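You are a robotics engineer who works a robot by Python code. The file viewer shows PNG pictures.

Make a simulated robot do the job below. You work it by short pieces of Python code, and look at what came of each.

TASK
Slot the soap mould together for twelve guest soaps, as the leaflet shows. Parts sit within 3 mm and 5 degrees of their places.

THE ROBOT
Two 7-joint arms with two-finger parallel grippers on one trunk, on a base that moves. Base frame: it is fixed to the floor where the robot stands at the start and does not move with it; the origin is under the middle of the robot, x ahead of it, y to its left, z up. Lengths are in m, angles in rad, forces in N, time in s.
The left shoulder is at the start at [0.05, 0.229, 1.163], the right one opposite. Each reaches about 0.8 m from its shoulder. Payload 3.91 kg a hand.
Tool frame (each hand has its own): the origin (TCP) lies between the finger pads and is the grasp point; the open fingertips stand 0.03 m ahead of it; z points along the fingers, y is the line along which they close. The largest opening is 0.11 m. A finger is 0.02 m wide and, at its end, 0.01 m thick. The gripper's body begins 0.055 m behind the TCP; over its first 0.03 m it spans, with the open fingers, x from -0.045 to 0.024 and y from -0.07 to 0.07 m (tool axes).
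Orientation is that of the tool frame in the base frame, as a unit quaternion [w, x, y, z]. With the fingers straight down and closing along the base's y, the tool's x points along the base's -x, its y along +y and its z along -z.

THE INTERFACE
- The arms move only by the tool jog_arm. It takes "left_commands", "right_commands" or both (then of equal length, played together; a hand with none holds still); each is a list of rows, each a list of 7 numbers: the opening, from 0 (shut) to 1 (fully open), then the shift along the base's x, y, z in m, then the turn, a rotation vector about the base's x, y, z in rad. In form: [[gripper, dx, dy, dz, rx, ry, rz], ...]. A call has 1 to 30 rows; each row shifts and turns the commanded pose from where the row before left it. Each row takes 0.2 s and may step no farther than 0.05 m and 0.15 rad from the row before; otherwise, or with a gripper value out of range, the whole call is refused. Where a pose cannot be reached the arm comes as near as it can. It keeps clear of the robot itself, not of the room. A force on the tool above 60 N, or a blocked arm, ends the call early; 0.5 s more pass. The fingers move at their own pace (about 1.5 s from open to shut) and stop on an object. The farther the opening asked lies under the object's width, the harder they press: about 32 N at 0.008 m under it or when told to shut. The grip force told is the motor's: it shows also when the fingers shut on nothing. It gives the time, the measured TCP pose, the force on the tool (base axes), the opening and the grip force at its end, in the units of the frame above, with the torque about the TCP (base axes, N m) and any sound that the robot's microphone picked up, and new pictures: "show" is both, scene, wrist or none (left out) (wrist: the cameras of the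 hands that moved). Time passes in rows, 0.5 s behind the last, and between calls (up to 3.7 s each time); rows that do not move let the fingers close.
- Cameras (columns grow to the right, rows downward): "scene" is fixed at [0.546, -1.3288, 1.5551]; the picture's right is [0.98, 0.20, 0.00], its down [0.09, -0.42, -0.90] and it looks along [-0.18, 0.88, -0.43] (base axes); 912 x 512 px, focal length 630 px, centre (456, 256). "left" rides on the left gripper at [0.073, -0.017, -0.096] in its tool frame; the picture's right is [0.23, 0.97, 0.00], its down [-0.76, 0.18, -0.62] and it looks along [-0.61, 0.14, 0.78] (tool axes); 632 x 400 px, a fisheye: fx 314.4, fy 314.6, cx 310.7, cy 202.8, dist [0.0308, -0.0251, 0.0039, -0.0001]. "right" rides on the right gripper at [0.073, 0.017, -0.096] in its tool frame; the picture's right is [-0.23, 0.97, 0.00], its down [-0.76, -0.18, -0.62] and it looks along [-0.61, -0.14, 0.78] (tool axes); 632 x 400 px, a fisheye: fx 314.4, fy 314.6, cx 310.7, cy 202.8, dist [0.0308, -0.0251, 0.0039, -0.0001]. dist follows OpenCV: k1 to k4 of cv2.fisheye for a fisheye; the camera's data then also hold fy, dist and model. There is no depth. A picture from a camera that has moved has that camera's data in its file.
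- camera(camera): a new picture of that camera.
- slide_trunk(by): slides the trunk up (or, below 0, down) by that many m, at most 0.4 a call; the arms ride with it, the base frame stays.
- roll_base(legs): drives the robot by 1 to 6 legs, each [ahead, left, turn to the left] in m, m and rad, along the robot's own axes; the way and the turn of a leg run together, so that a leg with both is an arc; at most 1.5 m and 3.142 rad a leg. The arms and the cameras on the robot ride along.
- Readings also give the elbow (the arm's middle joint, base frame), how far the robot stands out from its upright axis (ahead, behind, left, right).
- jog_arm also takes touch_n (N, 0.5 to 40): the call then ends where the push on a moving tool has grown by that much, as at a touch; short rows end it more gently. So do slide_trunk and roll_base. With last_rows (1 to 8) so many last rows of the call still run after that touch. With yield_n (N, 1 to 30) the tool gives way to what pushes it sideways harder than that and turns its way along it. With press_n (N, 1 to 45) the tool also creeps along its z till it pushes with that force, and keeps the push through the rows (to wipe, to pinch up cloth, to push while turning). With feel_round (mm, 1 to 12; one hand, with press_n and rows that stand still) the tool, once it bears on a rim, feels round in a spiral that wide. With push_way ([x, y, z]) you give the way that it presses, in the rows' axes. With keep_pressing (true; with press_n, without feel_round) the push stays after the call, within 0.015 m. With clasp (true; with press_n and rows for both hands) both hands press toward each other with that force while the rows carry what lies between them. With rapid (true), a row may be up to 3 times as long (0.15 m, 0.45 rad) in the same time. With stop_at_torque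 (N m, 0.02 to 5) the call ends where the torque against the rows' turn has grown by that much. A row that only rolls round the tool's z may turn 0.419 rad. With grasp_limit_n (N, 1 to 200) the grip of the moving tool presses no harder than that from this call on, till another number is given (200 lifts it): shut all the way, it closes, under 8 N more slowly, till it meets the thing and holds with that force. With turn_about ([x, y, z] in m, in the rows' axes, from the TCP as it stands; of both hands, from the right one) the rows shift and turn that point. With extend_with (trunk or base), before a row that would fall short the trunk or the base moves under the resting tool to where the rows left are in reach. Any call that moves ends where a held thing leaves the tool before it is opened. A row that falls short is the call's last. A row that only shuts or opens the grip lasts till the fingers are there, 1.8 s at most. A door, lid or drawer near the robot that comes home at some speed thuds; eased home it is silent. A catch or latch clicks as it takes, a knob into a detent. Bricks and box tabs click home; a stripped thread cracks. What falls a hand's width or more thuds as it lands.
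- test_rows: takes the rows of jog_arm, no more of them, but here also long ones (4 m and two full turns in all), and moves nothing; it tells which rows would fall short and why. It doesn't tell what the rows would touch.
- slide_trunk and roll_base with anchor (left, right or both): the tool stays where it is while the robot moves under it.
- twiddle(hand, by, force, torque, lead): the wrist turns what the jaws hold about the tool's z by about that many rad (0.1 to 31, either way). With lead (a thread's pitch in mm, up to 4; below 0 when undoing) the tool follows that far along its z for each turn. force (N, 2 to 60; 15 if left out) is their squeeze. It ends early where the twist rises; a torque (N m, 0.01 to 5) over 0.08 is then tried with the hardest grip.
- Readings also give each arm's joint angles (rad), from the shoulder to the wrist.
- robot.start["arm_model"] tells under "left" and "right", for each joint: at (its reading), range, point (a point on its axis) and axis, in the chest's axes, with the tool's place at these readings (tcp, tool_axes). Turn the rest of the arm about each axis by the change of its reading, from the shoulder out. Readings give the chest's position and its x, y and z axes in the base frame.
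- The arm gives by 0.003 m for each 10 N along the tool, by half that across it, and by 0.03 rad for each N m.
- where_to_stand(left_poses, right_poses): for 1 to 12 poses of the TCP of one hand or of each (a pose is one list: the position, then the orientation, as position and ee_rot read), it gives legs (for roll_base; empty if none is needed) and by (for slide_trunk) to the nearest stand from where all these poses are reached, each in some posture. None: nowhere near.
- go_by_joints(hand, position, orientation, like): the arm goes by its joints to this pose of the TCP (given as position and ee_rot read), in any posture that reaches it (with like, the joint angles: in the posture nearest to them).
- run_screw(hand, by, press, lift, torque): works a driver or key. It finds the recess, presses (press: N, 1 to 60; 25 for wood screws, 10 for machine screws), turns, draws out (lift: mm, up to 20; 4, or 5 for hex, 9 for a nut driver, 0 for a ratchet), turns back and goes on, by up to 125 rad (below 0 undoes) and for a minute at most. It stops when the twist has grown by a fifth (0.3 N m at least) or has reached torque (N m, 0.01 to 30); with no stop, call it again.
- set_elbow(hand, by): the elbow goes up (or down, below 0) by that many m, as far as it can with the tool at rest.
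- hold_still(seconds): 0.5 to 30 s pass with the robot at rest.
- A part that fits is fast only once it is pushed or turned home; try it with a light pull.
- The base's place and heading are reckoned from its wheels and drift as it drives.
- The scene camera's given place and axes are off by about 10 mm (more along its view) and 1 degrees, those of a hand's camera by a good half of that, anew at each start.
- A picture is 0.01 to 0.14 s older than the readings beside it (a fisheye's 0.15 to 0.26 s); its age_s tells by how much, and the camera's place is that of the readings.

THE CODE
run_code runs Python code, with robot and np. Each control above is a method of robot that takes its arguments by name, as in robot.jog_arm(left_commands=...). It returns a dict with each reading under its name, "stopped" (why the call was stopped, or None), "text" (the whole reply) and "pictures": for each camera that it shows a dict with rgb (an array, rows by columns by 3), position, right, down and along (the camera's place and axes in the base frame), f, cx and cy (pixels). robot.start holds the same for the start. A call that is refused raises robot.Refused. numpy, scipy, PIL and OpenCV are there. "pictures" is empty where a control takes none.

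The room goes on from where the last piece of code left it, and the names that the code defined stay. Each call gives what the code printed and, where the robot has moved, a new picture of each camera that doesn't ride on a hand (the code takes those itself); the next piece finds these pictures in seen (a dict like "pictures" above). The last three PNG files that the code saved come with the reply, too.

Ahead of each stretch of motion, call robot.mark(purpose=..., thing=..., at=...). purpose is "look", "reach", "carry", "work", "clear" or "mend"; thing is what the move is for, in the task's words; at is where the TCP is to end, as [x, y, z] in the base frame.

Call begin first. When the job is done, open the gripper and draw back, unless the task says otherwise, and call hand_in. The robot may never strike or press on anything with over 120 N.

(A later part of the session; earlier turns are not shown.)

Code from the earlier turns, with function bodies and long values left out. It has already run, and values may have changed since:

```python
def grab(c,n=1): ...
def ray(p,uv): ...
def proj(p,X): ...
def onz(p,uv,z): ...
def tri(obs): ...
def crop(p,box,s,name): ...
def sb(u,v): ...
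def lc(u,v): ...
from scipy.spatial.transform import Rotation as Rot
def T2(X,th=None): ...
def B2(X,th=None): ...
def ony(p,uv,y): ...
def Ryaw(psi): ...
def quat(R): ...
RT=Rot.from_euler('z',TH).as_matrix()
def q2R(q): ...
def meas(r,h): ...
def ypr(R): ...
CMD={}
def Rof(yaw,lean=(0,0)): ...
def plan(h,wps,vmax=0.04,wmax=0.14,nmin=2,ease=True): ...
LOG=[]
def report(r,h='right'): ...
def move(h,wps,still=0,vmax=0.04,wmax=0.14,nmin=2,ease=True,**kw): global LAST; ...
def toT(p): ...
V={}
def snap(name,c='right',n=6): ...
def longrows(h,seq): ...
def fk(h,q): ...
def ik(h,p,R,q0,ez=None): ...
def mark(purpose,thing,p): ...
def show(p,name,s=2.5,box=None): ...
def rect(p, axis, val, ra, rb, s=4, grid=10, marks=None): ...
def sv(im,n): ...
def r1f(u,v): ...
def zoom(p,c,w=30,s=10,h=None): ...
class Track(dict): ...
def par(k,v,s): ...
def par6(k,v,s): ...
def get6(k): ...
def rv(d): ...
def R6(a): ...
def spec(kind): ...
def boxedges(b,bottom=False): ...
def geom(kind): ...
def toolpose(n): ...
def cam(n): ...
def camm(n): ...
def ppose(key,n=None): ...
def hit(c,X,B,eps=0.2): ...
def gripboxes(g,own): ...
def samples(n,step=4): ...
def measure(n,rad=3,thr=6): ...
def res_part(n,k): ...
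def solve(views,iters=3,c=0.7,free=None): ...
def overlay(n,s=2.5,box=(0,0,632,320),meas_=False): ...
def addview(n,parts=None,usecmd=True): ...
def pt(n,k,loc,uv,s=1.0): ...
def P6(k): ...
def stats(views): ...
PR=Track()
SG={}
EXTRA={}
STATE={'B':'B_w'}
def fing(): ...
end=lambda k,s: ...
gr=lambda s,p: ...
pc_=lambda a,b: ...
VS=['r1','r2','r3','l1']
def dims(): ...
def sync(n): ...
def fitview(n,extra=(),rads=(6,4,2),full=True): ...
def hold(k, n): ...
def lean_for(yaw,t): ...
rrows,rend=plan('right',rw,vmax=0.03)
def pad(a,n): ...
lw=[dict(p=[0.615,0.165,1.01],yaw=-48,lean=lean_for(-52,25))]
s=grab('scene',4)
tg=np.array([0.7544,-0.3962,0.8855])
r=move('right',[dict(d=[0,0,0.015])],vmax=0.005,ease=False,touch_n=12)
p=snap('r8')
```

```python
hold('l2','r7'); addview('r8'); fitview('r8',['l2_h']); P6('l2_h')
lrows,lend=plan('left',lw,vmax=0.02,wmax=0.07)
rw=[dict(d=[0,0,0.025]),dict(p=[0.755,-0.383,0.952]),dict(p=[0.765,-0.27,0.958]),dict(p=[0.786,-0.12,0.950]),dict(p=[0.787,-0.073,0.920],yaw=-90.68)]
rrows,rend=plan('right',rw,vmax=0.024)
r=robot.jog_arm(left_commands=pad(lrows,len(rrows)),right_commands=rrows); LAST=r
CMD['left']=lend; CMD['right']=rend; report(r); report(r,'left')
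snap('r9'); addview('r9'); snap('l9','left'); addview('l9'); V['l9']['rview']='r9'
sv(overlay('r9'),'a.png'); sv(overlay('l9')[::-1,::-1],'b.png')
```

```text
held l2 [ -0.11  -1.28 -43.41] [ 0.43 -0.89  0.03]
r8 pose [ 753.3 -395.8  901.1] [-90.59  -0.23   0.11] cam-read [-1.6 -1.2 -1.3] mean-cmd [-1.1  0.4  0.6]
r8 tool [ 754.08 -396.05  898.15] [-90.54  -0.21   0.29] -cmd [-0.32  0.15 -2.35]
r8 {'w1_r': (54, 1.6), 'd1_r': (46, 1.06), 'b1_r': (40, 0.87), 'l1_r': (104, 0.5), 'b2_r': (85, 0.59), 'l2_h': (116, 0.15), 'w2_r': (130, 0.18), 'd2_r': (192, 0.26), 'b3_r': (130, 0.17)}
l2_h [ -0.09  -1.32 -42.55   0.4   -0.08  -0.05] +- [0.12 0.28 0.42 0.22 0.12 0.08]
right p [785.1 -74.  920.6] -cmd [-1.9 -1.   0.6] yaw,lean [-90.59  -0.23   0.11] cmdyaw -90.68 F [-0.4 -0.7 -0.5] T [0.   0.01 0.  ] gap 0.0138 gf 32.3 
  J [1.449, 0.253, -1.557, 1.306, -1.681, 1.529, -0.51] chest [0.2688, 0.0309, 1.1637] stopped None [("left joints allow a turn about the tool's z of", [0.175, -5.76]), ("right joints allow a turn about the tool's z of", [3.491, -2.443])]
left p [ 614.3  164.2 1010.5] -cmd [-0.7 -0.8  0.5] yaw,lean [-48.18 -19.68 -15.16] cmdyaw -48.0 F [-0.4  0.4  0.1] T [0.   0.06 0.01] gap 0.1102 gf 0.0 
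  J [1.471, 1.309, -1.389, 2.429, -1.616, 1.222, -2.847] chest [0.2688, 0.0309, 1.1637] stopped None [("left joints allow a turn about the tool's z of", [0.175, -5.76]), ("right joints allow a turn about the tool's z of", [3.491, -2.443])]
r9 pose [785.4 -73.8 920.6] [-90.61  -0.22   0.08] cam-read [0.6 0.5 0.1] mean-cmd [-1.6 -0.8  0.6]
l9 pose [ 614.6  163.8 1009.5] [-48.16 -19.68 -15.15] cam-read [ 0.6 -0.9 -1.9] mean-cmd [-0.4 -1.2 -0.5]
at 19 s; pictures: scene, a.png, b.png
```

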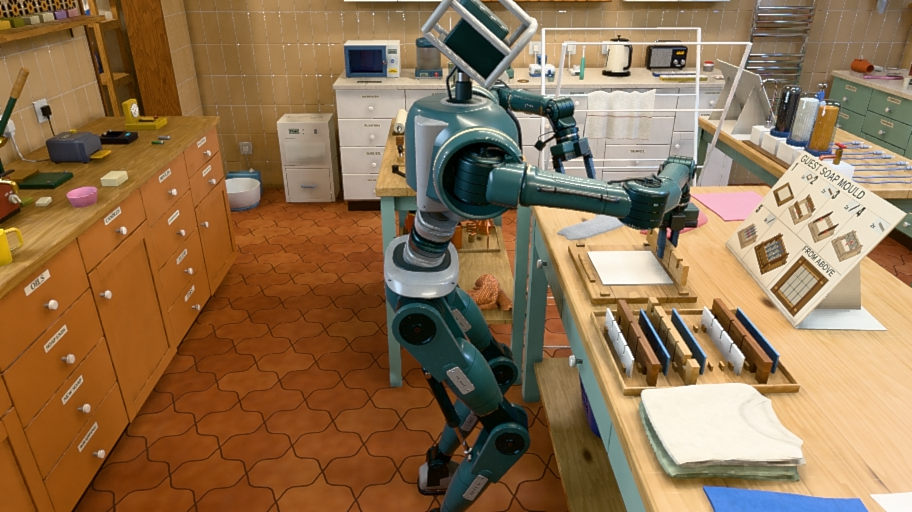

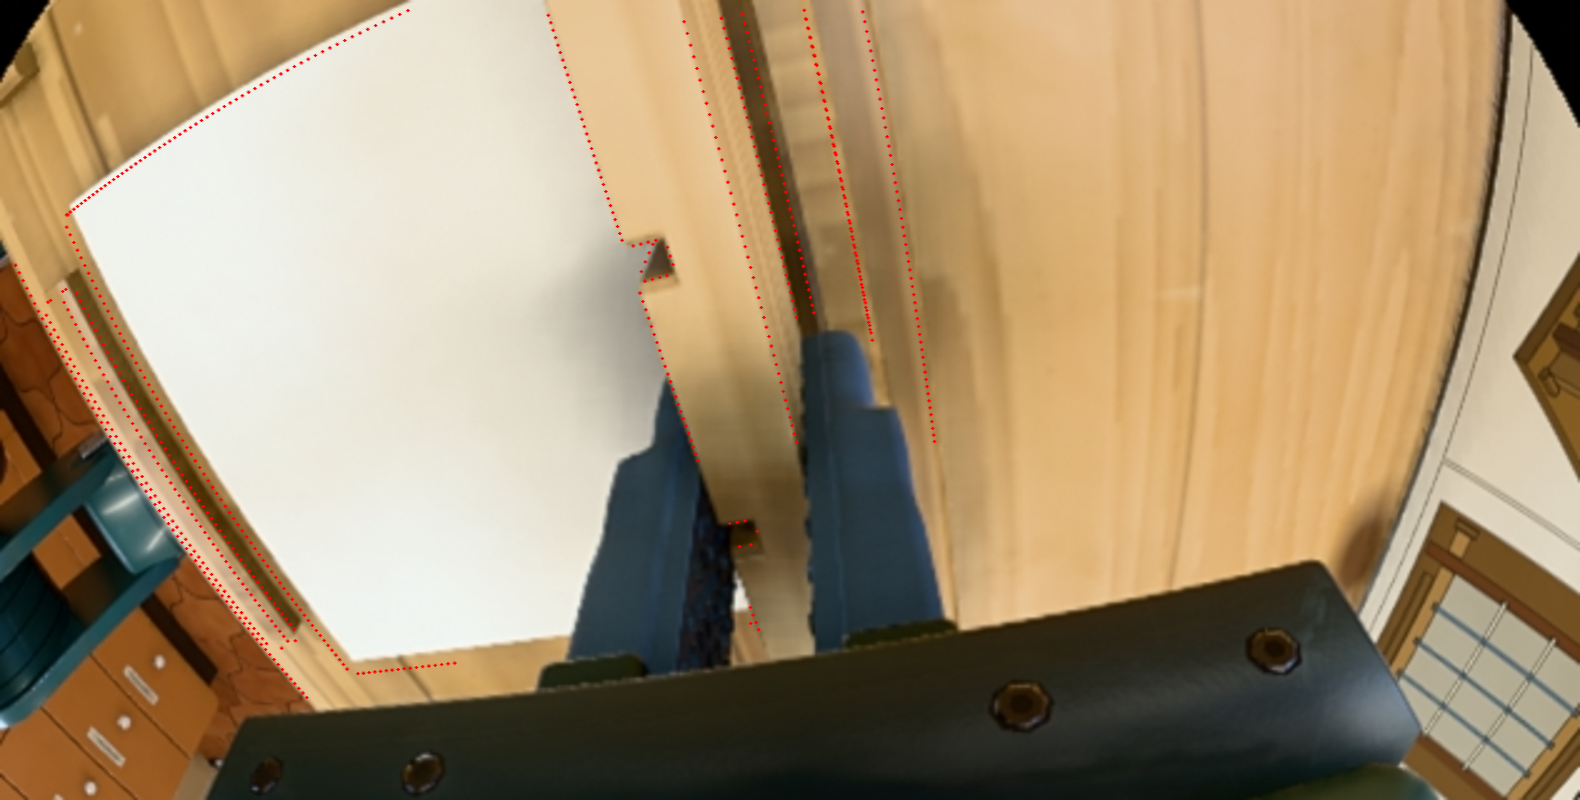

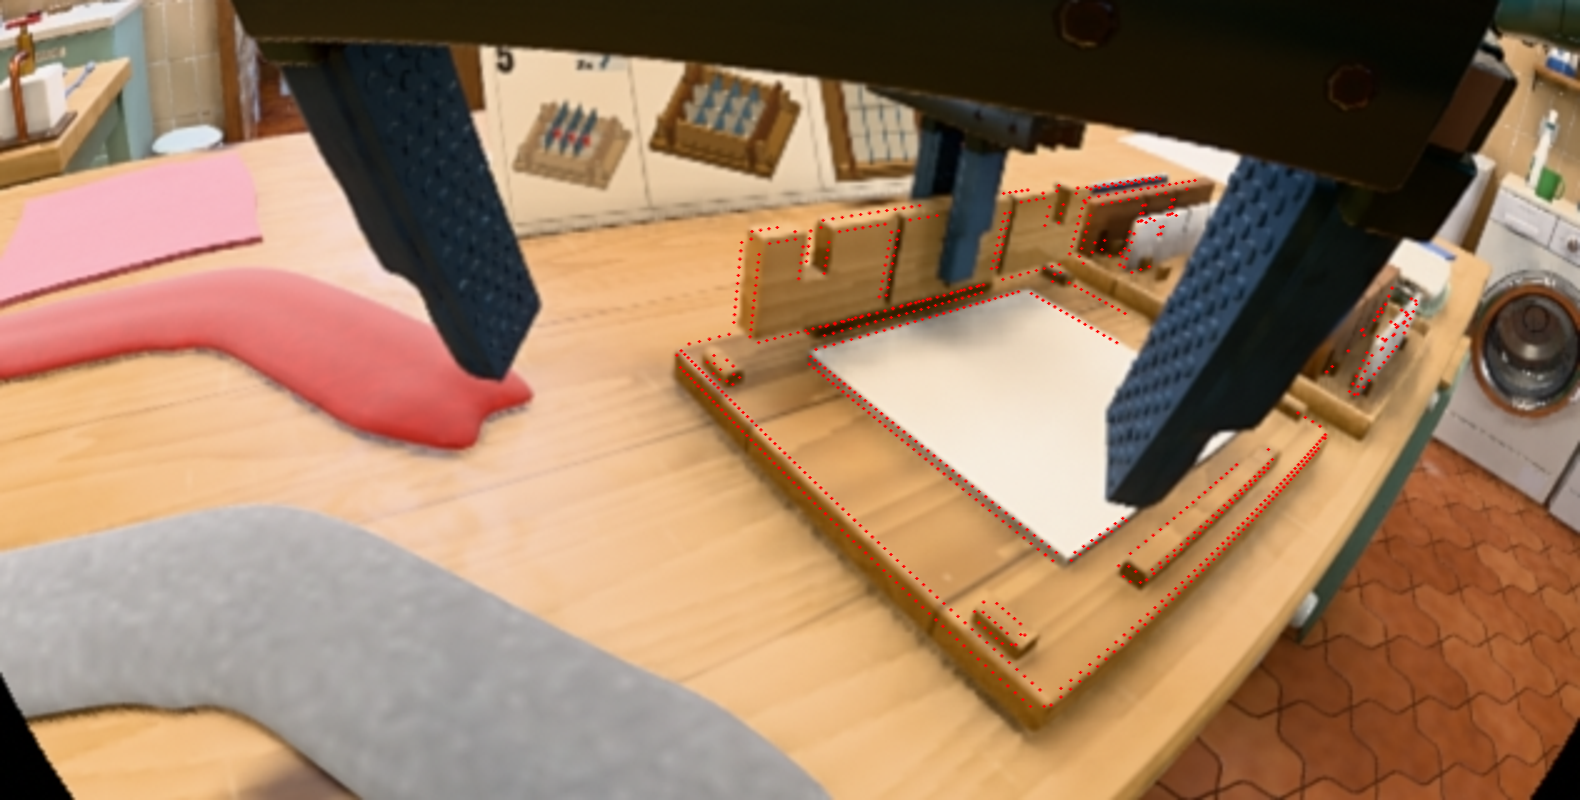

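```python
old=V['r9']['rgb'].astype(float); oldp=V['r9']['position']
snap('r9'); addview('r9'); print(np.abs(old-V['r9']['rgb']).mean(),np.abs(old-V['r9']['rgb']).max(),oldp,V['r9']['position'],V['r9']['age_s'])
snap('l9','left'); addview('l9'); V['l9']['rview']='r9'
VS.remove('r8')
for z0 in[2,0,-3,-6]:
    par6('Vr8',[0,0,z0,0,0,0],[3,3,5,.3,.3,.3]); fitview('r8',full=False,rads=(8,6,4,2)); VS.remove('r8')
par('bh',18,3)
for rad in[6,5,4,3,2,2]:
    for n in['r9','l9','l6','l1','r1']: measure(n,rad)
    solve(VS+['r9','l9'],2,c=rad/3)
fitview('r9'); fitview('l9'); dims()
for k in['Cright','Cleft','B_w','l2_h']+['V'+n for n in VS]: P6(k)
sv(overlay('r9'),'a.png'); sv(overlay('l9',5,(80,10,380,260))[::-1,::-1],'b.png')
```

```text
r9 pose [785.4 -73.8 920.6] [-90.61  -0.22   0.08] cam-read [0.6 0.5 0.1] mean-cmd [-1.6 -0.8  0.6]
0.3878481012658228 3.0 [ 0.80377534 -0.00014154  1.0162    ] [ 0.80377534 -0.00014154  1.0162    ] 0.227
l9 pose [ 614.6  163.8 1009.5] [-48.16 -19.68 -15.15] cam-read [ 0.6 -0.9 -1.9] mean-cmd [-0.4 -1.2 -0.5]
r8 tool [ 753.98 -396.07  897.9 ] [-90.47   0.06   0.04] -cmd [-0.42  0.13 -2.6 ]
r8 {'w1_r': (74, 0.35), 'd1_r': (68, 0.22), 'b1_r': (78, 0.27), 'l1_r': (97, 0.2), 'b2_r': (42, 0.31), 'l2_h': (116, 0.15), 'w2_r': (128, 0.2), 'd2_r': (190, 0.19), 'b3_r': (102, 0.15)}
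r8 tool [ 753.99 -396.03  897.83] [-90.59  -0.26   0.03] -cmd [-0.41  0.17 -2.67]
r8 {'w1_r': (79, 0.21), 'd1_r': (108, 0.06), 'b1_r': (114, 0.08), 'l1_r': (189, 0.11), 'b2_r': (116, 0.09), 'l2_h': (116, 0.15), 'w2_r': (134, 0.2), 'd2_r': (193, 0.21), 'b3_r': (127, 0.15)}
r8 tool [ 753.99 -396.03  897.83] [-90.59  -0.26   0.03] -cmd [-0.41  0.17 -2.67]
r8 {'w1_r': (79, 0.21), 'd1_r': (108, 0.06), 'b1_r': (114, 0.08), 'l1_r': (189, 0.11), 'b2_r': (116, 0.09), 'l2_h': (116, 0.15), 'w2_r': (134, 0.2), 'd2_r': (192, 0.21), 'b3_r': (127, 0.15)}
r8 tool [ 753.99 -396.03  897.83] [-90.59  -0.26   0.03] -cmd [-0.41  0.17 -2.67]
r8 {'w1_r': (79, 0.21), 'd1_r': (108, 0.06), 'b1_r': (114, 0.08), 'l1_r': (189, 0.11), 'b2_r': (116, 0.09), 'l2_h': (116, 0.15), 'w2_r': (134, 0.2), 'd2_r': (192, 0.21), 'b3_r': (127, 0.15)}
r9 tool [785.36 -74.59 921.94] [-90.54  -0.35   0.14] -cmd [-1.64 -1.59  1.94]
r9 {'B_w': (444, 0.17), 'l2_h': (118, 0.24)}
l9 tool [ 614.46  163.5  1009.17] [-48.13 -19.57 -15.11] -cmd [-0.54 -1.5  -0.83]
l9 {'B_w': (386, 0.59), 'w1_r': (33, 0.75), 'l2_h': (115, 0.36), 'w2_r': (21, 0.54), 'd2_r': (35, 0.35), 'b3_r': (14, 0.76)}
{'Ll': 248.38, 'Ld': 227.64, 'tw': 14.04, 'Hw': 49.62, 'nl': 93.19, 'nd': 87.95, 'wn': 14.8, 'pl': 44.16, 'pd': 27.85, 'wg': 4.76, 'dg': 5.01, 'Lw': 181.5, 'Lb': 172.63, 'ts': 4.1, 'Hs': 43.63, 'ws': 4.69, 'zr': 841.88, 'pu': 163.83, 'pv': 173.32, 'ph': 1.32, 'bu': 240.96, 'bv': 282.16, 'bh': 16.92, 'r0': 97.55, 'r1': 107.86, 'rl': 138.19, 'rh': 3.31, 'su0': 78.26, 'su1': 95.97, 'sv0': 127.29, 'sv1': 133.9, 'fx0': 9.62, 'fx1': -9.47, 'fz': 30.59, 'fg': 0.54}
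Cright [-1.99  0.57 -1.11  0.02  0.31 -0.07] +- [0.3  0.18 0.5  0.05 0.06 0.07]
Cleft [-0.86  2.28  6.72 -0.02 -0.66  0.57] +- [0.78 0.82 0.92 0.12 0.11 0.09]
B_w [699.46 -71.32 861.45  -0.01   0.02  -0.81] +- [0.34 0.41 0.6  0.04 0.05 0.08]
l2_h [ -0.06  -1.31 -42.69   0.58  -0.07  -0.02] +- [0.12 0.26 0.41 0.15 0.12 0.08]
Vr1 [-1.    0.23  0.13 -0.04 -0.03 -0.03] +- [0.4  0.42 0.39 0.07 0.07 0.06]
Vr2 [-0.18 -0.67 -0.7   0.33  0.07  0.15] +- [0.26 0.25 0.24 0.07 0.06 0.05]
Vr3 [-0.56  0.57  0.   -0.01 -0.05 -0.03] +- [0.21 0.22 0.2  0.06 0.05 0.04]
Vl1 [-0.07 -0.31  0.26 -0.05  0.01 -0.08] +- [0.43 0.4  0.44 0.08 0.09 0.08]
Vr4 [ 0.67  0.44 -0.2  -0.03 -0.03 -0.04] +- [0.21 0.21 0.21 0.05 0.04 0.04]
Vr5 [ 0.72 -0.58 -1.98 -0.03 -0.04 -0.11] +- [0.21 0.21 0.21 0.05 0.04 0.04]
Vr6 [ 0.54  0.52 -0.2  -0.07 -0.11 -0.02] +- [0.2  0.21 0.2  0.06 0.05 0.04]
Vl6 [ 0.41  0.51 -0.03 -0.06 -0.12  0.05] +- [0.4  0.36 0.42 0.07 0.08 0.07]
Vr7 [-0.24  0.53  1.56  0.02  0.03 -0.04] +- [0.21 0.21 0.21 0.05 0.04 0.04]
Vr9 [-0.1  -0.89  1.53 -0.13  0.03  0.06] +- [0.36 0.36 0.35 0.08 0.08 0.08]
Vl9 [-0.16 -0.26 -0.36  0.1   0.05  0.04] +- [0.43 0.42 0.43 0.08 0.09 0.08]
at 19 s; pictures: a.png, b.png
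```

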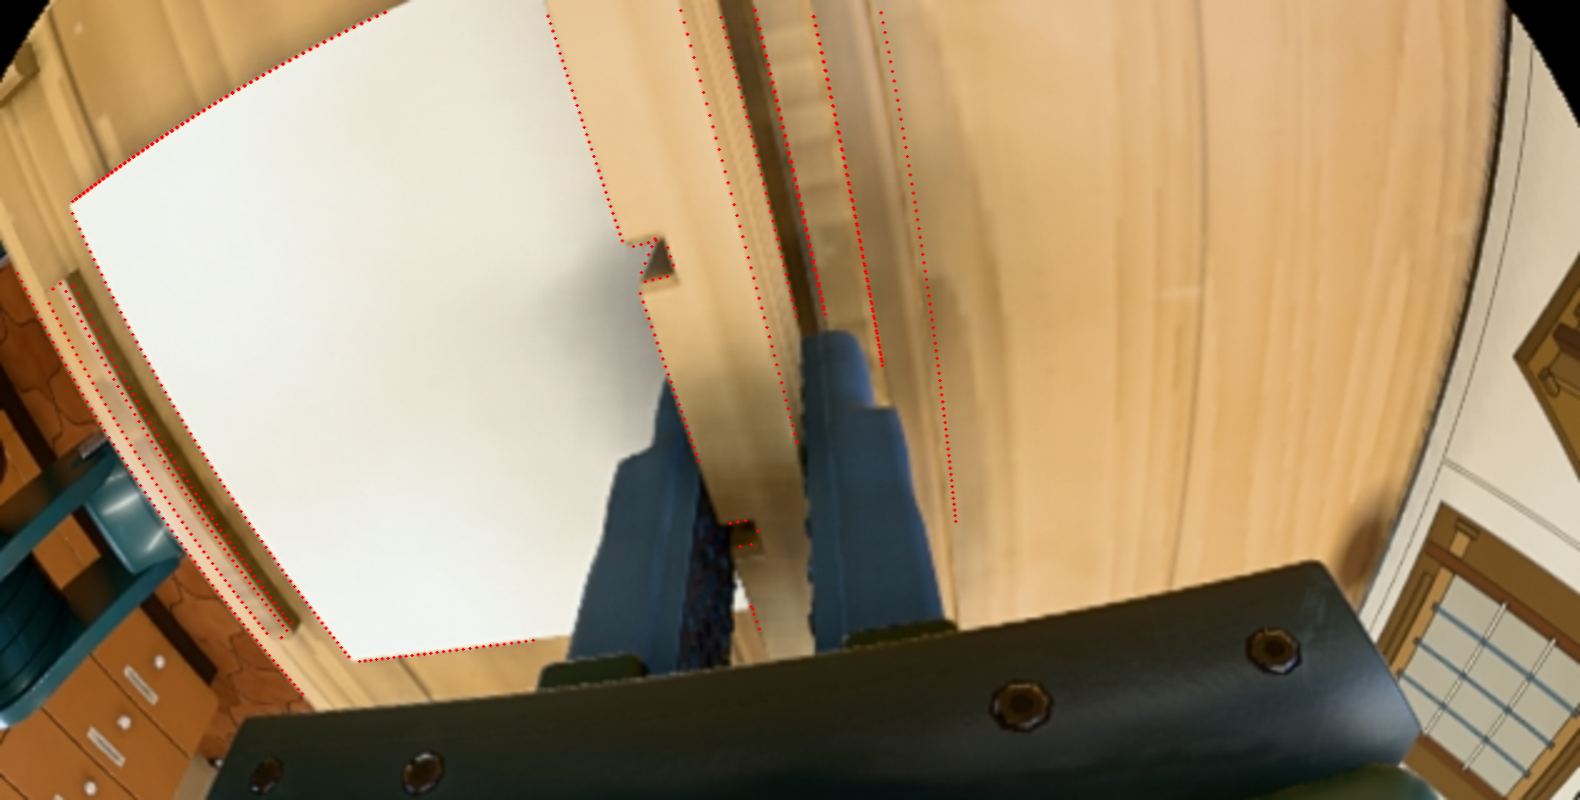

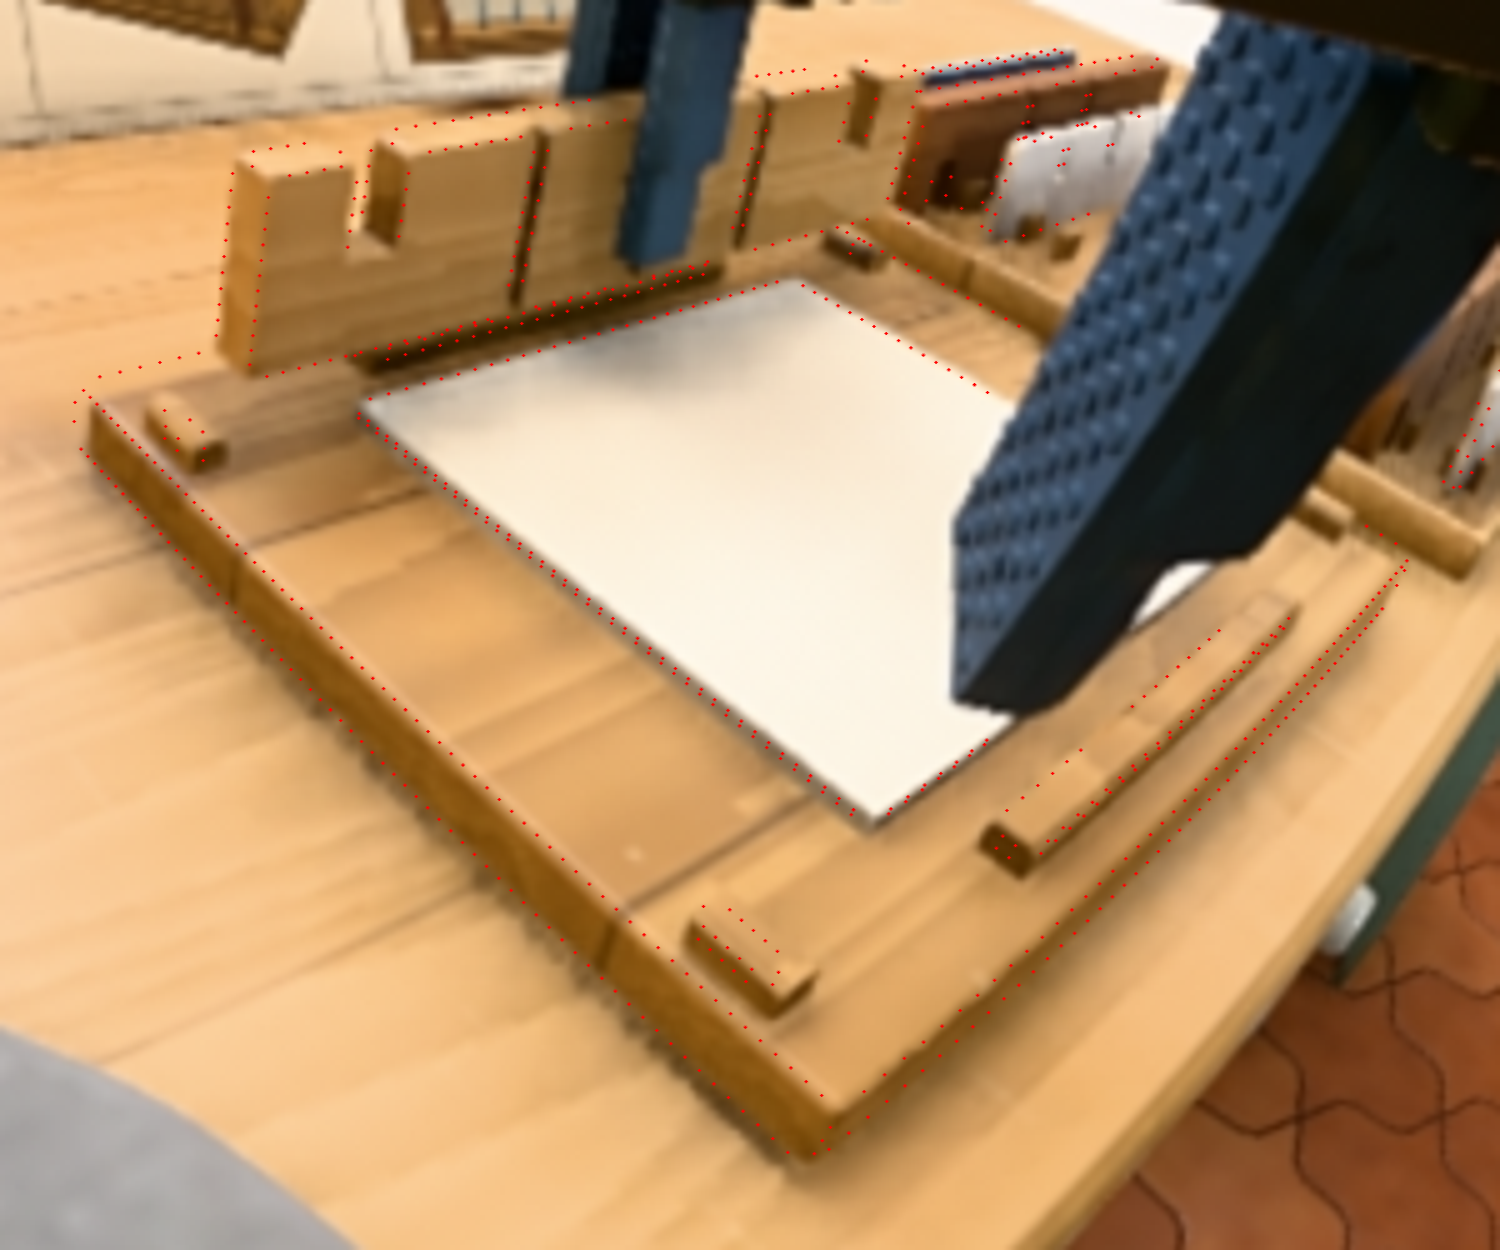

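```python
old=V['r9']['rgb'].astype(float)
LAST=robot.hold_still(seconds=0.5); report(LAST); print(LAST['clock'])
snap('r9'); addview('r9'); print(np.abs(old-V['r9']['rgb']).mean())
snap('l9','left'); addview('l9'); V['l9']['rview']='r9'
z9=lambda x,y:np.array([380-x/5,260-y/5])
pk=[(lambda P:(-P['bu']/2,P['bv']/2,0),(836,1117)),(lambda P:(P['bu']/2,P['bv']/2,0),(94,402)),(lambda P:(-P['bu']/2,P['bv']/2,-P['bh']),(808,1163)),(lambda P:(P['bu']/2,P['bv']/2,-P['bh']),(90,452)),
(pc_(-1,1),(875,817)),(pc_(1,1),(360,400)),(pc_(1,-1),(797,279)),(lambda P:(-P['pu']/2,P['pv']/2,0),(869,832)),
(lambda P:(-P['su1'],P['sv1'],P['rh']),(783,998)),(lambda P:(-P['su1'],P['sv1'],0),(773,1018)),(lambda P:(-P['su1'],P['sv0'],P['rh']),(817,972)),(lambda P:(-P['su0'],P['sv1'],P['rh']),(692,921)),(lambda P:(-P['su0'],P['sv1'],0),(685,941)),
(lambda P:(P['su0'],P['sv1'],P['rh']),(197,451)),(lambda P:(P['su0'],P['sv1'],0),(195,472)),(lambda P:(P['su0'],P['sv0'],P['rh']),(226,441)),(lambda P:(P['su1'],P['sv1'],P['rh']),(148,402)),
(lambda P:(-P['r1'],P['rl']/2,P['rh']),(1036,857)),(lambda P:(-P['r1'],P['rl']/2,0),(1023,877)),(lambda P:(-P['r0'],P['rl']/2,P['rh']),(992,823)),(lambda P:(-P['r0'],P['rl']/2,0),(979,843)),
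(lambda P:(P['su1'],-P['sv0'],P['rh']),(826,232)),(lambda P:(P['su0'],-P['sv0'],0),(872,269))]
for i,(f,uv) in enumerate(pk): EXTRA[f't{i}']=pt('l9','B_w',f,z9(*uv),0.3)
for n in ['r3','r4','r5','r6','r7']:
    for a in 'xyz': SG[f'V{n}.{a}']=(0,1.0)
keep={}
for n in ['r1','l1','l6','l9','r9']:
    measure(n,3); m=V[n]['M']['B_w']; ok=(m['I']<12)&(m['I']%3==0); V[n]['M']['B_w']={k:x[ok] for k,x in m.items()}
solve(VS,4); dims()
for rad in[3,2,2]:
    for n in VS: measure(n,rad)
    solve(VS,2,c=rad/3)
    for k in [k for k in EXTRA if k[0]=='t']: del EXTRA[k]
dims(); stats(['r1','l1','l6','l9','r9'])
for k in['Cright','Cleft','B_w','l2_h']+['V'+n for n in VS]: P6(k)
sv(overlay('r9'),'a.png'); sv(overlay('l9',5,(80,10,380,260))[::-1,::-1],'b.png')
```

```text
right p [785.  -74.  920.8] -cmd [-2.  -1.   0.8] yaw,lean [-90.59  -0.23   0.11] cmdyaw -90.68 F [ 0.2  0.5 -1. ] T [0.   0.02 0.  ] gap 0.0138 gf 32.1 
  J [1.449, 0.253, -1.557, 1.306, -1.681, 1.529, -0.511] chest [0.2688, 0.0309, 1.1637] stopped None [('left_mean force', [-0.34, 0.17, 0.4]), ('right_mean force', [0.07, -0.03, -1.21])]
19.7
r9 pose [785.3 -73.8 920.9] [-90.59  -0.2    0.08] cam-read [0.5 0.4 0.1] mean-cmd [-1.7 -0.8  0.9]
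6.960079113924051
l9 pose [ 614.6  163.8 1009.4] [-48.16 -19.68 -15.15] cam-read [ 0.5 -1.  -1.9] mean-cmd [-0.4 -1.2 -0.6]
{'Ll': 247.41, 'Ld': 226.79, 'tw': 13.98, 'Hw': 49.54, 'nl': 92.81, 'nd': 87.65, 'wn': 14.74, 'pl': 43.96, 'pd': 27.71, 'wg': 4.74, 'dg': 4.99, 'Lw': 180.76, 'Lb': 171.9, 'ts': 4.08, 'Hs': 43.56, 'ws': 4.67, 'zr': 842.21, 'pu': 162.9, 'pv': 172.62, 'ph': 5.09, 'bu': 238.24, 'bv': 279.34, 'bh': 16.17, 'r0': 96.83, 'r1': 107.95, 'rl': 137.28, 'rh': 6.12, 'su0': 78.89, 'su1': 99.82, 'sv0': 125.92, 'sv1': 134.59, 'fx0': 9.59, 'fx1': -9.44, 'fz': 30.7, 'fg': 0.4}
{'Ll': 247.5, 'Ld': 226.86, 'tw': 13.99, 'Hw': 49.54, 'nl': 92.85, 'nd': 87.68, 'wn': 14.74, 'pl': 43.99, 'pd': 27.72, 'wg': 4.74, 'dg': 5.0, 'Lw': 180.84, 'Lb': 172.0, 'ts': 4.08, 'Hs': 43.55, 'ws': 4.67, 'zr': 842.39, 'pu': 163.33, 'pv': 173.02, 'ph': 5.63, 'bu': 237.36, 'bv': 279.24, 'bh': 16.57, 'r0': 96.48, 'r1': 108.13, 'rl': 138.26, 'rh': 6.71, 'su0': 78.63, 'su1': 99.39, 'sv0': 125.74, 'sv1': 134.53, 'fx0': 9.61, 'fx1': -9.45, 'fz': 30.73, 'fg': 0.46}
r1 {'B_w': (423, 0.32), 'w1_r': (84, 0.32), 'd1_r': (102, 0.11), 'b1_r': (83, 0.32), 'l1_r': (80, 0.29), 'b2_r': (45, 0.3), 'l2_r': (67, 0.37), 'w2_r': (43, 0.47), 'd2_r': (79, 0.27), 'b3_r': (40, 0.57)}
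l1 {'B_w': (263, 0.17), 'l2_r': (12, 0.31), 'w2_r': (10, 0.17), 'd2_r': (17, 0.18), 'b3_r': (12, 0.3)}
l6 {'B_w': (402, 0.19), 'w1_r': (16, 0.16), 'd1_r': (34, 0.42), 'b1_r': (30, 0.27), 'l1_r': (64, 0.56), 'b2_r': (42, 0.27), 'l2_r2': (75, 0.36), 'w2_r': (22, 0.31), 'd2_r': (29, 0.4), 'b3_r': (8, 0.57)}
l9 {'B_w': (399, 0.27), 'w1_r': (32, 0.25), 'l2_h': (116, 0.42), 'w2_r': (16, 0.56), 'd2_r': (30, 0.26), 'b3_r': (14, 0.63)}
r9 {'B_w': (396, 0.13), 'l2_h': (117, 0.2)}
Cright [-2.2   0.56 -0.75  0.05  0.35 -0.1 ] +- [0.31 0.18 0.51 0.05 0.06 0.07]
Cleft [-0.95  0.3   6.4  -0.12 -0.6   0.44] +- [0.77 0.83 0.91 0.12 0.1  0.1 ]
B_w [698.77 -72.31 858.07  -0.01   0.    -0.67] +- [0.35 0.43 0.62 0.04 0.05 0.09]
l2_h [ -0.11  -1.34 -42.7    0.48  -0.11  -0.01] +- [0.12 0.26 0.41 0.15 0.12 0.08]
Vr1 [-0.49  0.01 -0.07 -0.05 -0.06 -0.02] +- [0.41 0.42 0.4  0.07 0.07 0.06]
Vr2 [-0.02 -0.72 -0.61  0.31  0.07  0.17] +- [0.31 0.31 0.3  0.07 0.06 0.05]
Vr3 [-0.54  0.83  0.19 -0.02 -0.04 -0.02] +- [0.32 0.33 0.3  0.06 0.05 0.04]
Vl1 [-0.45 -0.3   0.18 -0.07  0.07 -0.08] +- [0.43 0.42 0.44 0.08 0.09 0.08]
Vr4 [ 0.65  0.73  0.24 -0.04 -0.04 -0.03] +- [0.33 0.33 0.32 0.05 0.04 0.04]
Vr5 [ 0.7  -0.28 -1.55 -0.04 -0.04 -0.09] +- [0.33 0.33 0.32 0.05 0.04 0.04]
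Vr6 [ 0.53  0.66 -0.01 -0.09 -0.1  -0.01] +- [0.31 0.31 0.3  0.06 0.05 0.04]
Vl6 [ 0.35  0.11  0.07 -0.06 -0.14  0.06] +- [0.4  0.36 0.41 0.07 0.08 0.07]
Vr7 [-0.27  0.83  2.04 -0.    0.02 -0.03] +- [0.33 0.33 0.32 0.05 0.04 0.04]
Vr9 [ 0.11  0.46  0.43 -0.02  0.05  0.  ] +- [0.37 0.38 0.36 0.08 0.08 0.08]
Vl9 [ 0.24 -0.18 -0.21  0.08  0.01  0.05] +- [0.43 0.41 0.42 0.08 0.08 0.08]
at 20 s; pictures: scene, a.png, b.png
```

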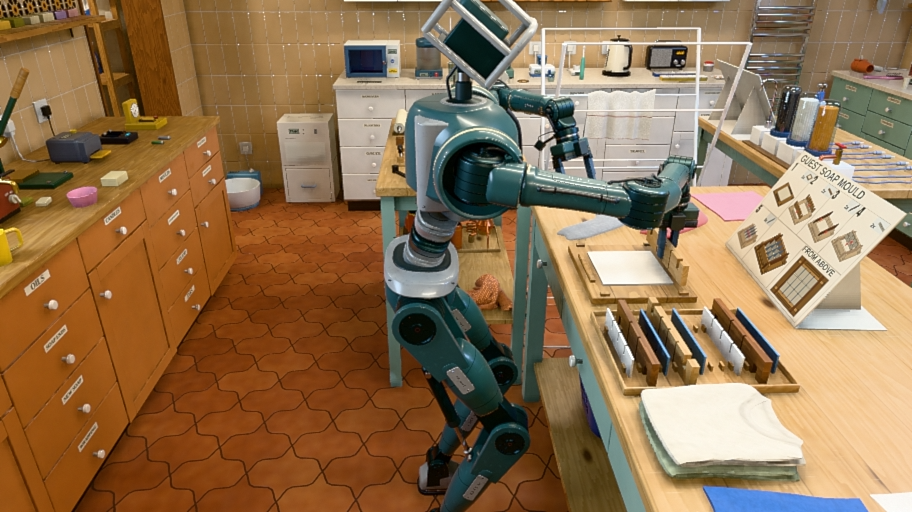

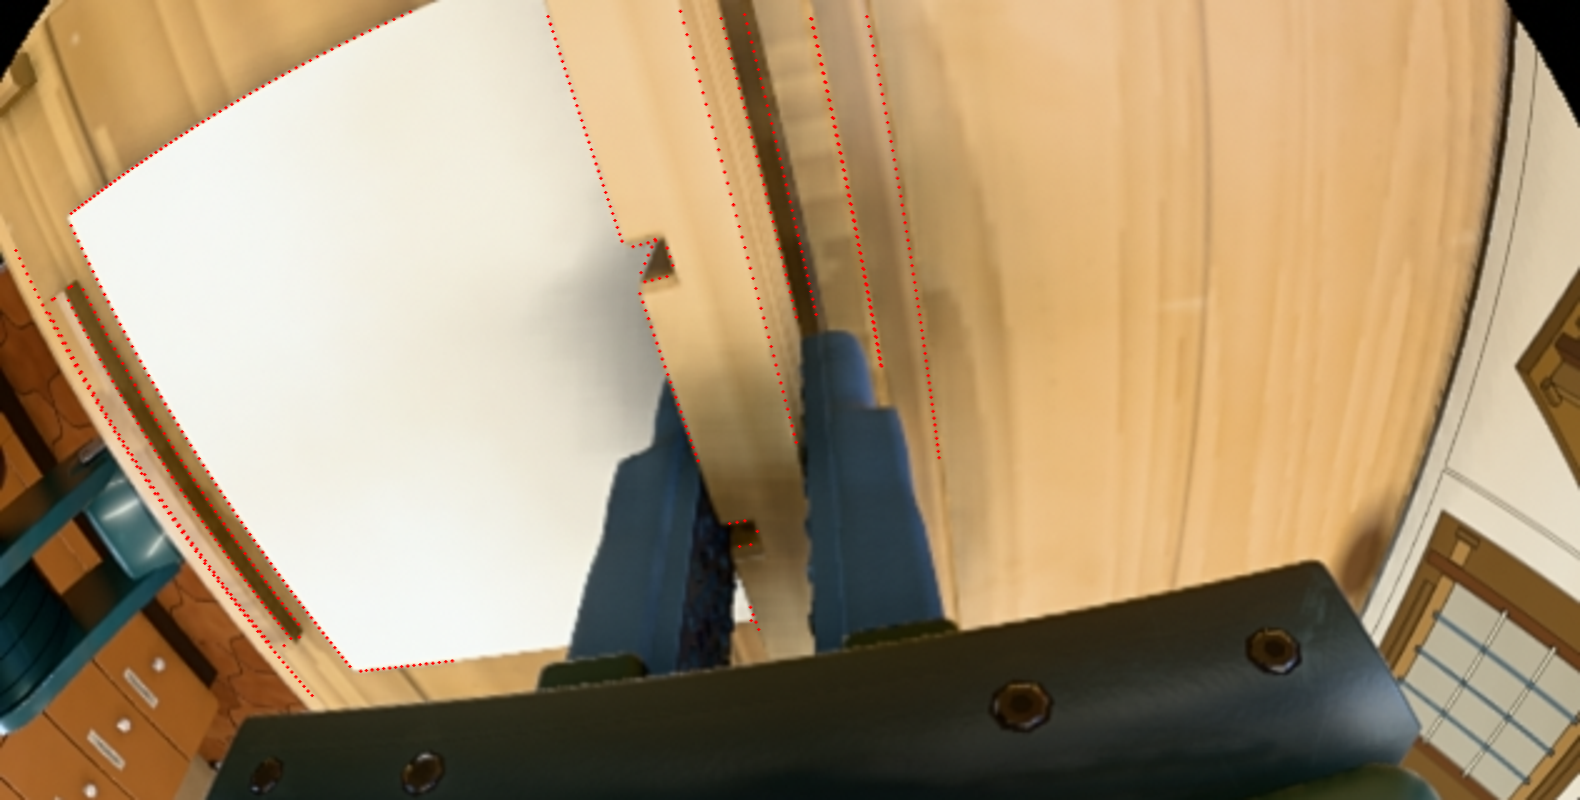

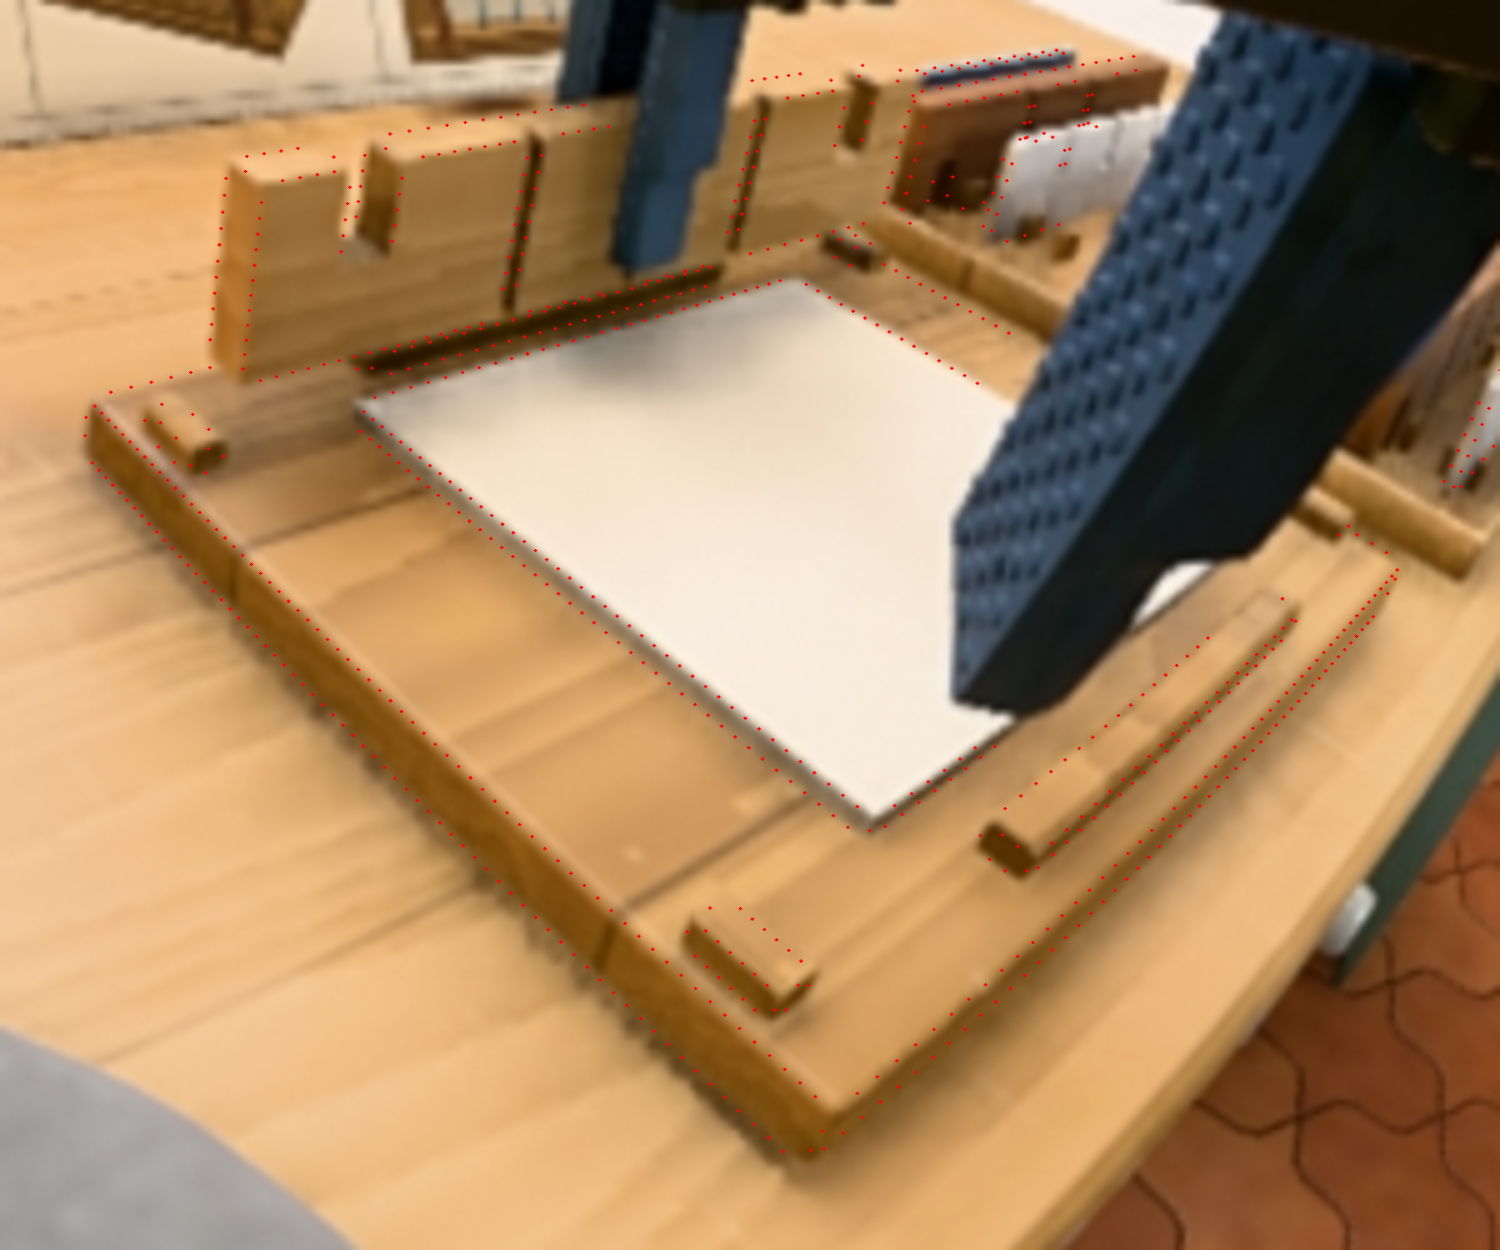

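```python
def cons():
    P=PR
    return np.array([(P['nl']-(2*P['pl']-2+7))/.05,(P['nd']-(3*P['pd']-2+7))/.05,(P['Lw']-2*P['nl']-P['Lb']+2*P['nd'])/.15,((P['pu']/2+P['r0'])/2-P['nd']-0.1)/.07,(P['pv']-P['pu']-2*(P['nl']-P['nd']))/.15])
EXTRA['cons']=cons
for rad in[2,2]:
    for n in VS: measure(n,rad)
    solve(VS,2)
dims()
for k in['Cright','Cleft','B_w','l2_h','Vr9']: P6(k)
def inbase(key,n):
    p,R=ppose(key,n); b=get6(V[n]['base']); Rb=R6(b); A=Rb.T@R
    yaw=np.degrees(np.arctan2(A[1,0],A[0,0])); t=np.degrees(Rot.from_matrix(A@rv([0,0,-yaw])).as_rotvec())
    return np.r_[Rb.T@(p-b[:3]),t[:2],yaw]
print(inbase('l2_h','r9').round(2))
```

```text
{'Ll': 248.19, 'Ld': 227.52, 'tw': 14.02, 'Hw': 49.6, 'nl': 93.16, 'nd': 88.59, 'wn': 14.78, 'pl': 44.09, 'pd': 27.86, 'wg': 4.78, 'dg': 5.01, 'Lw': 181.44, 'Lb': 172.32, 'ts': 4.09, 'Hs': 43.62, 'ws': 4.68, 'zr': 841.88, 'pu': 163.05, 'pv': 172.31, 'ph': 5.52, 'bu': 236.88, 'bv': 278.35, 'bh': 16.57, 'r0': 96.01, 'r1': 107.78, 'rl': 137.92, 'rh': 6.81, 'su0': 78.44, 'su1': 99.21, 'sv0': 125.31, 'sv1': 134.24, 'fx0': 9.62, 'fx1': -9.45, 'fz': 30.73, 'fg': 0.48}
Cright [-2.17  0.57 -0.79  0.02  0.34 -0.05] +- [0.3  0.18 0.51 0.05 0.06 0.07]
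Cleft [-1.48  0.42  6.91 -0.12 -0.6   0.47] +- [0.76 0.82 0.91 0.11 0.1  0.1 ]
B_w [698.89 -71.83 858.6   -0.03   0.    -0.71] +- [0.35 0.43 0.6  0.04 0.05 0.09]
l2_h [ -0.09  -1.35 -42.74   0.53  -0.1   -0.04] +- [0.12 0.25 0.41 0.15 0.12 0.08]
Vr9 [-0.16  0.46  0.48  0.02  0.04 -0.  ] +- [0.36 0.37 0.36 0.08 0.08 0.08]
[86.03 -1.94 20.02  0.37  0.02  0.07]
at 20 s; pictures: none, as the robot has not moved
```

```python
CNT=[9]
def look(left=True,extra=(),full=True,rads=(6,4,2)):
    CNT[0]+=1; n=f'r{CNT[0]}'; snap(n,n=4); addview(n); fitview(n,extra,full=full and not left,rads=rads)
    if left:
        m=f'l{CNT[0]}'; snap(m,'left',4); addview(m); V[m]['rview']=n; fitview(m,full=full,rads=(3,2))
    return n
def report(r,h='right'):
    p,R=meas(r,h); c=CMD[h]; a=ypr(R); a[0]=(a[0]-c['yaw']+180)%360-180+c['yaw']
    F=r.get(h+'_mean force',r[h+'_wrist_force'])
    print('t',r['clock'],h,'p',(p*1000).round(1),'-cmd',((p-c['p'])*1000).round(1),'yaw,lean',a.round(2),'cmdyaw',round(c['yaw'],2),'F',(RT.T@F).round(1),'T',(RT.T@r[h+'_torque']).round(2),'gap',r[h+'_finger_gap'],'gf',r[h+'_grasp_force'],'j7',r[h+'_joint angles'][6],'stopped',r['stopped'],[ (k,r[k]) for k in r if k not in robot.start and 'mean force' not in k and 'joints allow' not in k and 'stopped' not in k])
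    LOG.append((h,p,R,{k:np.copy(v) for k,v in c.items()},r['stopped']))
r=move('right',[dict(d=[0.00255,0.0019,-0.010])],vmax=0.006,still=2)
n=look(); print(inbase('l2_h',n).round(2))
```

```text
t 20.8 right p [789.  -71.5 910. ] -cmd [-0.5 -0.4  0. ] yaw,lean [-90.59  -0.23   0.11] cmdyaw -90.68 F [ 0.3  0.  -1.2] T [ 0.04  0.02 -0.02] gap 0.0138 gf 32.1 j7 -0.527 stopped None []
r10 pose [789.1 -71.4 909.4] [-90.57  -0.25   0.13] cam-read [ 0.1  0.1 -1.1] mean-cmd [-0.5 -0.3 -0.6]
r10 tool [788.75 -71.32 910.24] [-90.57  -0.24   0.19] -cmd [-0.8  -0.22  0.24]
r10 {'B_w': (339, 0.14), 'l2_h': (117, 0.19)}
l10 pose [ 614.6  163.9 1009.5] [-48.16 -19.68 -15.15] cam-read [ 0.6 -0.9 -1.9] mean-cmd [-0.4 -1.1 -0.5]
l10 tool [ 614.8   163.72 1009.37] [-48.13 -19.6  -15.17] -cmd [-0.2  -1.28 -0.63]
l10 {'B_w': (362, 0.23), 'w1_r': (32, 0.34), 'l2_h': (106, 0.23), 'w2_r': (17, 0.59), 'd2_r': (33, 0.25), 'b3_r': (16, 0.78)}
[89.99  0.06  9.18  0.25  0.04  0.07]
at 21 s; pictures: scene
```

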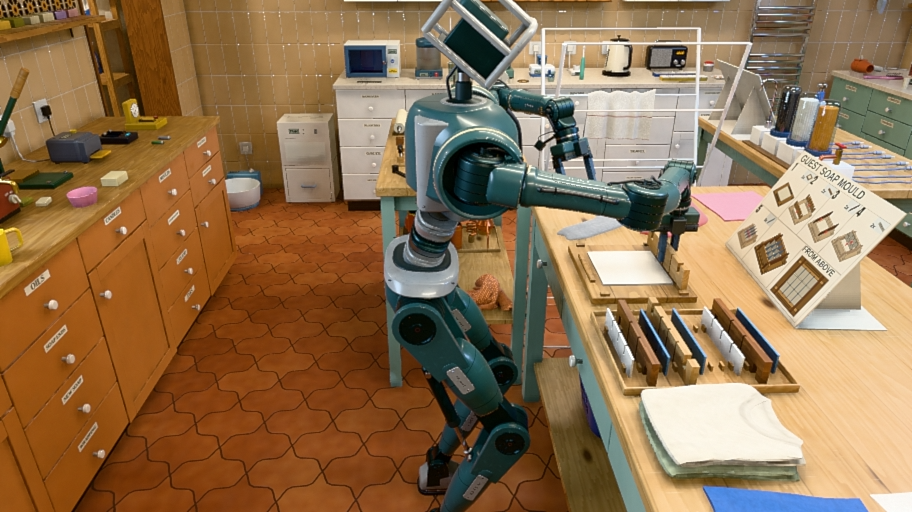

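```python
r=move('right',[dict(d=[-0.0013,0,-0.001])],nmin=1,ease=False,still=4)
n=look(); print(inbase('l2_h',n).round(2))
```

```text
t 21.9 right p [788.8 -70.1 909.4] -cmd [0.6 1.  0.4] yaw,lean [-90.59  -0.23   0.11] cmdyaw -90.68 F [-0.4 -0.  -1.2] T [0.02 0.03 0.04] gap 0.0138 gf 31.7 j7 -0.524 stopped None []
r11 pose [788.5 -70.7 909.6] [-90.61  -0.26   0.08] cam-read [-0.6 -1.1  0.5] mean-cmd [0.3 0.4 0.6]
r11 tool [788.16 -71.2  909.7 ] [-90.57  -0.27   0.07] -cmd [-0.09 -0.1   0.7 ]
r11 {'B_w': (361, 0.13), 'l2_h': (117, 0.18)}
l11 pose [ 614.6  163.8 1009.5] [-48.16 -19.68 -15.15] cam-read [ 0.5 -1.  -1.8] mean-cmd [-0.4 -1.2 -0.5]
l11 tool [ 614.72  163.76 1009.36] [-48.14 -19.62 -15.17] -cmd [-0.28 -1.24 -0.64]
l11 {'B_w': (362, 0.21), 'w1_r': (32, 0.39), 'l2_h': (102, 0.24), 'w2_r': (17, 0.6), 'd2_r': (34, 0.25), 'b3_r': (12, 0.36)}
[89.17  0.15  8.67  0.22 -0.07  0.07]
at 22 s; pictures: scene
```

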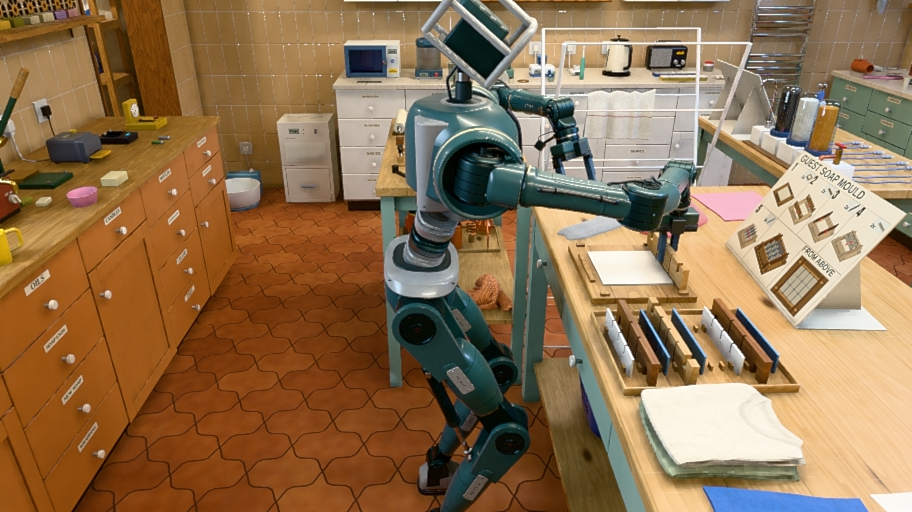

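```python
r=move('right',[dict(d=[-0.0005,0,-0.0015]),dict(d=[0,0,-0.0095])],vmax=0.002,ease=False,touch_n=5,still=3)
print(r['text'][-300:])
n=look(); print(inbase('l2_h',n).round(2))
sv(overlay('l'+n[1:],4,(80,10,380,260))[::-1,::-1],'b.png')
```

```text
t 23.9 right p [788.6 -71.2 899.7] -cmd [ 0.8 -0.1  1.7] yaw,lean [-90.59  -0.23   0.11] cmdyaw -90.68 F [-0.7 -0.8  3.2] T [0. 0. 0.] gap 0.0138 gf 32.3 j7 -0.525 stopped None []
 about the tool's z of: [3.491, -2.443]
trunk travel left (down, up): [-0.384, 0.119]
robot x, y, heading: [0.2666, 0.0281, 0.235]
stands out: [0.577, 0.295, 0.584, 0.343]
chest position: [0.2684, 0.0307, 1.1637]
chest axes: [[0.9731, 0.2302, 0.0003], [-0.2302, 0.9731, 0.0], [-0.0003, -0.0001, 1.0]]
r12 pose [788.1 -72.  899.8] [-90.58  -0.26   0.09] cam-read [-0.9 -1.7  0.3] mean-cmd [ 0.4 -0.9  1.8]
r12 tool [787.75 -71.33 900.19] [-90.6   -0.25   0.09] -cmd [ 0.   -0.23  2.19]
r12 {'B_w': (331, 0.15), 'l2_h': (91, 0.19)}
l12 pose [ 614.3  163.8 1009.5] [-48.16 -19.68 -15.16] cam-read [ 0.5 -1.  -1.9] mean-cmd [-0.7 -1.2 -0.5]
l12 tool [ 614.41  163.67 1009.4 ] [-48.13 -19.62 -15.17] -cmd [-0.59 -1.33 -0.6 ]
l12 {'B_w': (359, 0.22), 'w1_r': (31, 0.38), 'l2_h': (83, 0.16), 'w2_r': (18, 0.6), 'd2_r': (31, 0.29), 'b3_r': (10, 0.43)}
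[88.77 -0.12 -0.61  0.23 -0.1   0.04]
at 24 s; pictures: scene, b.png
```

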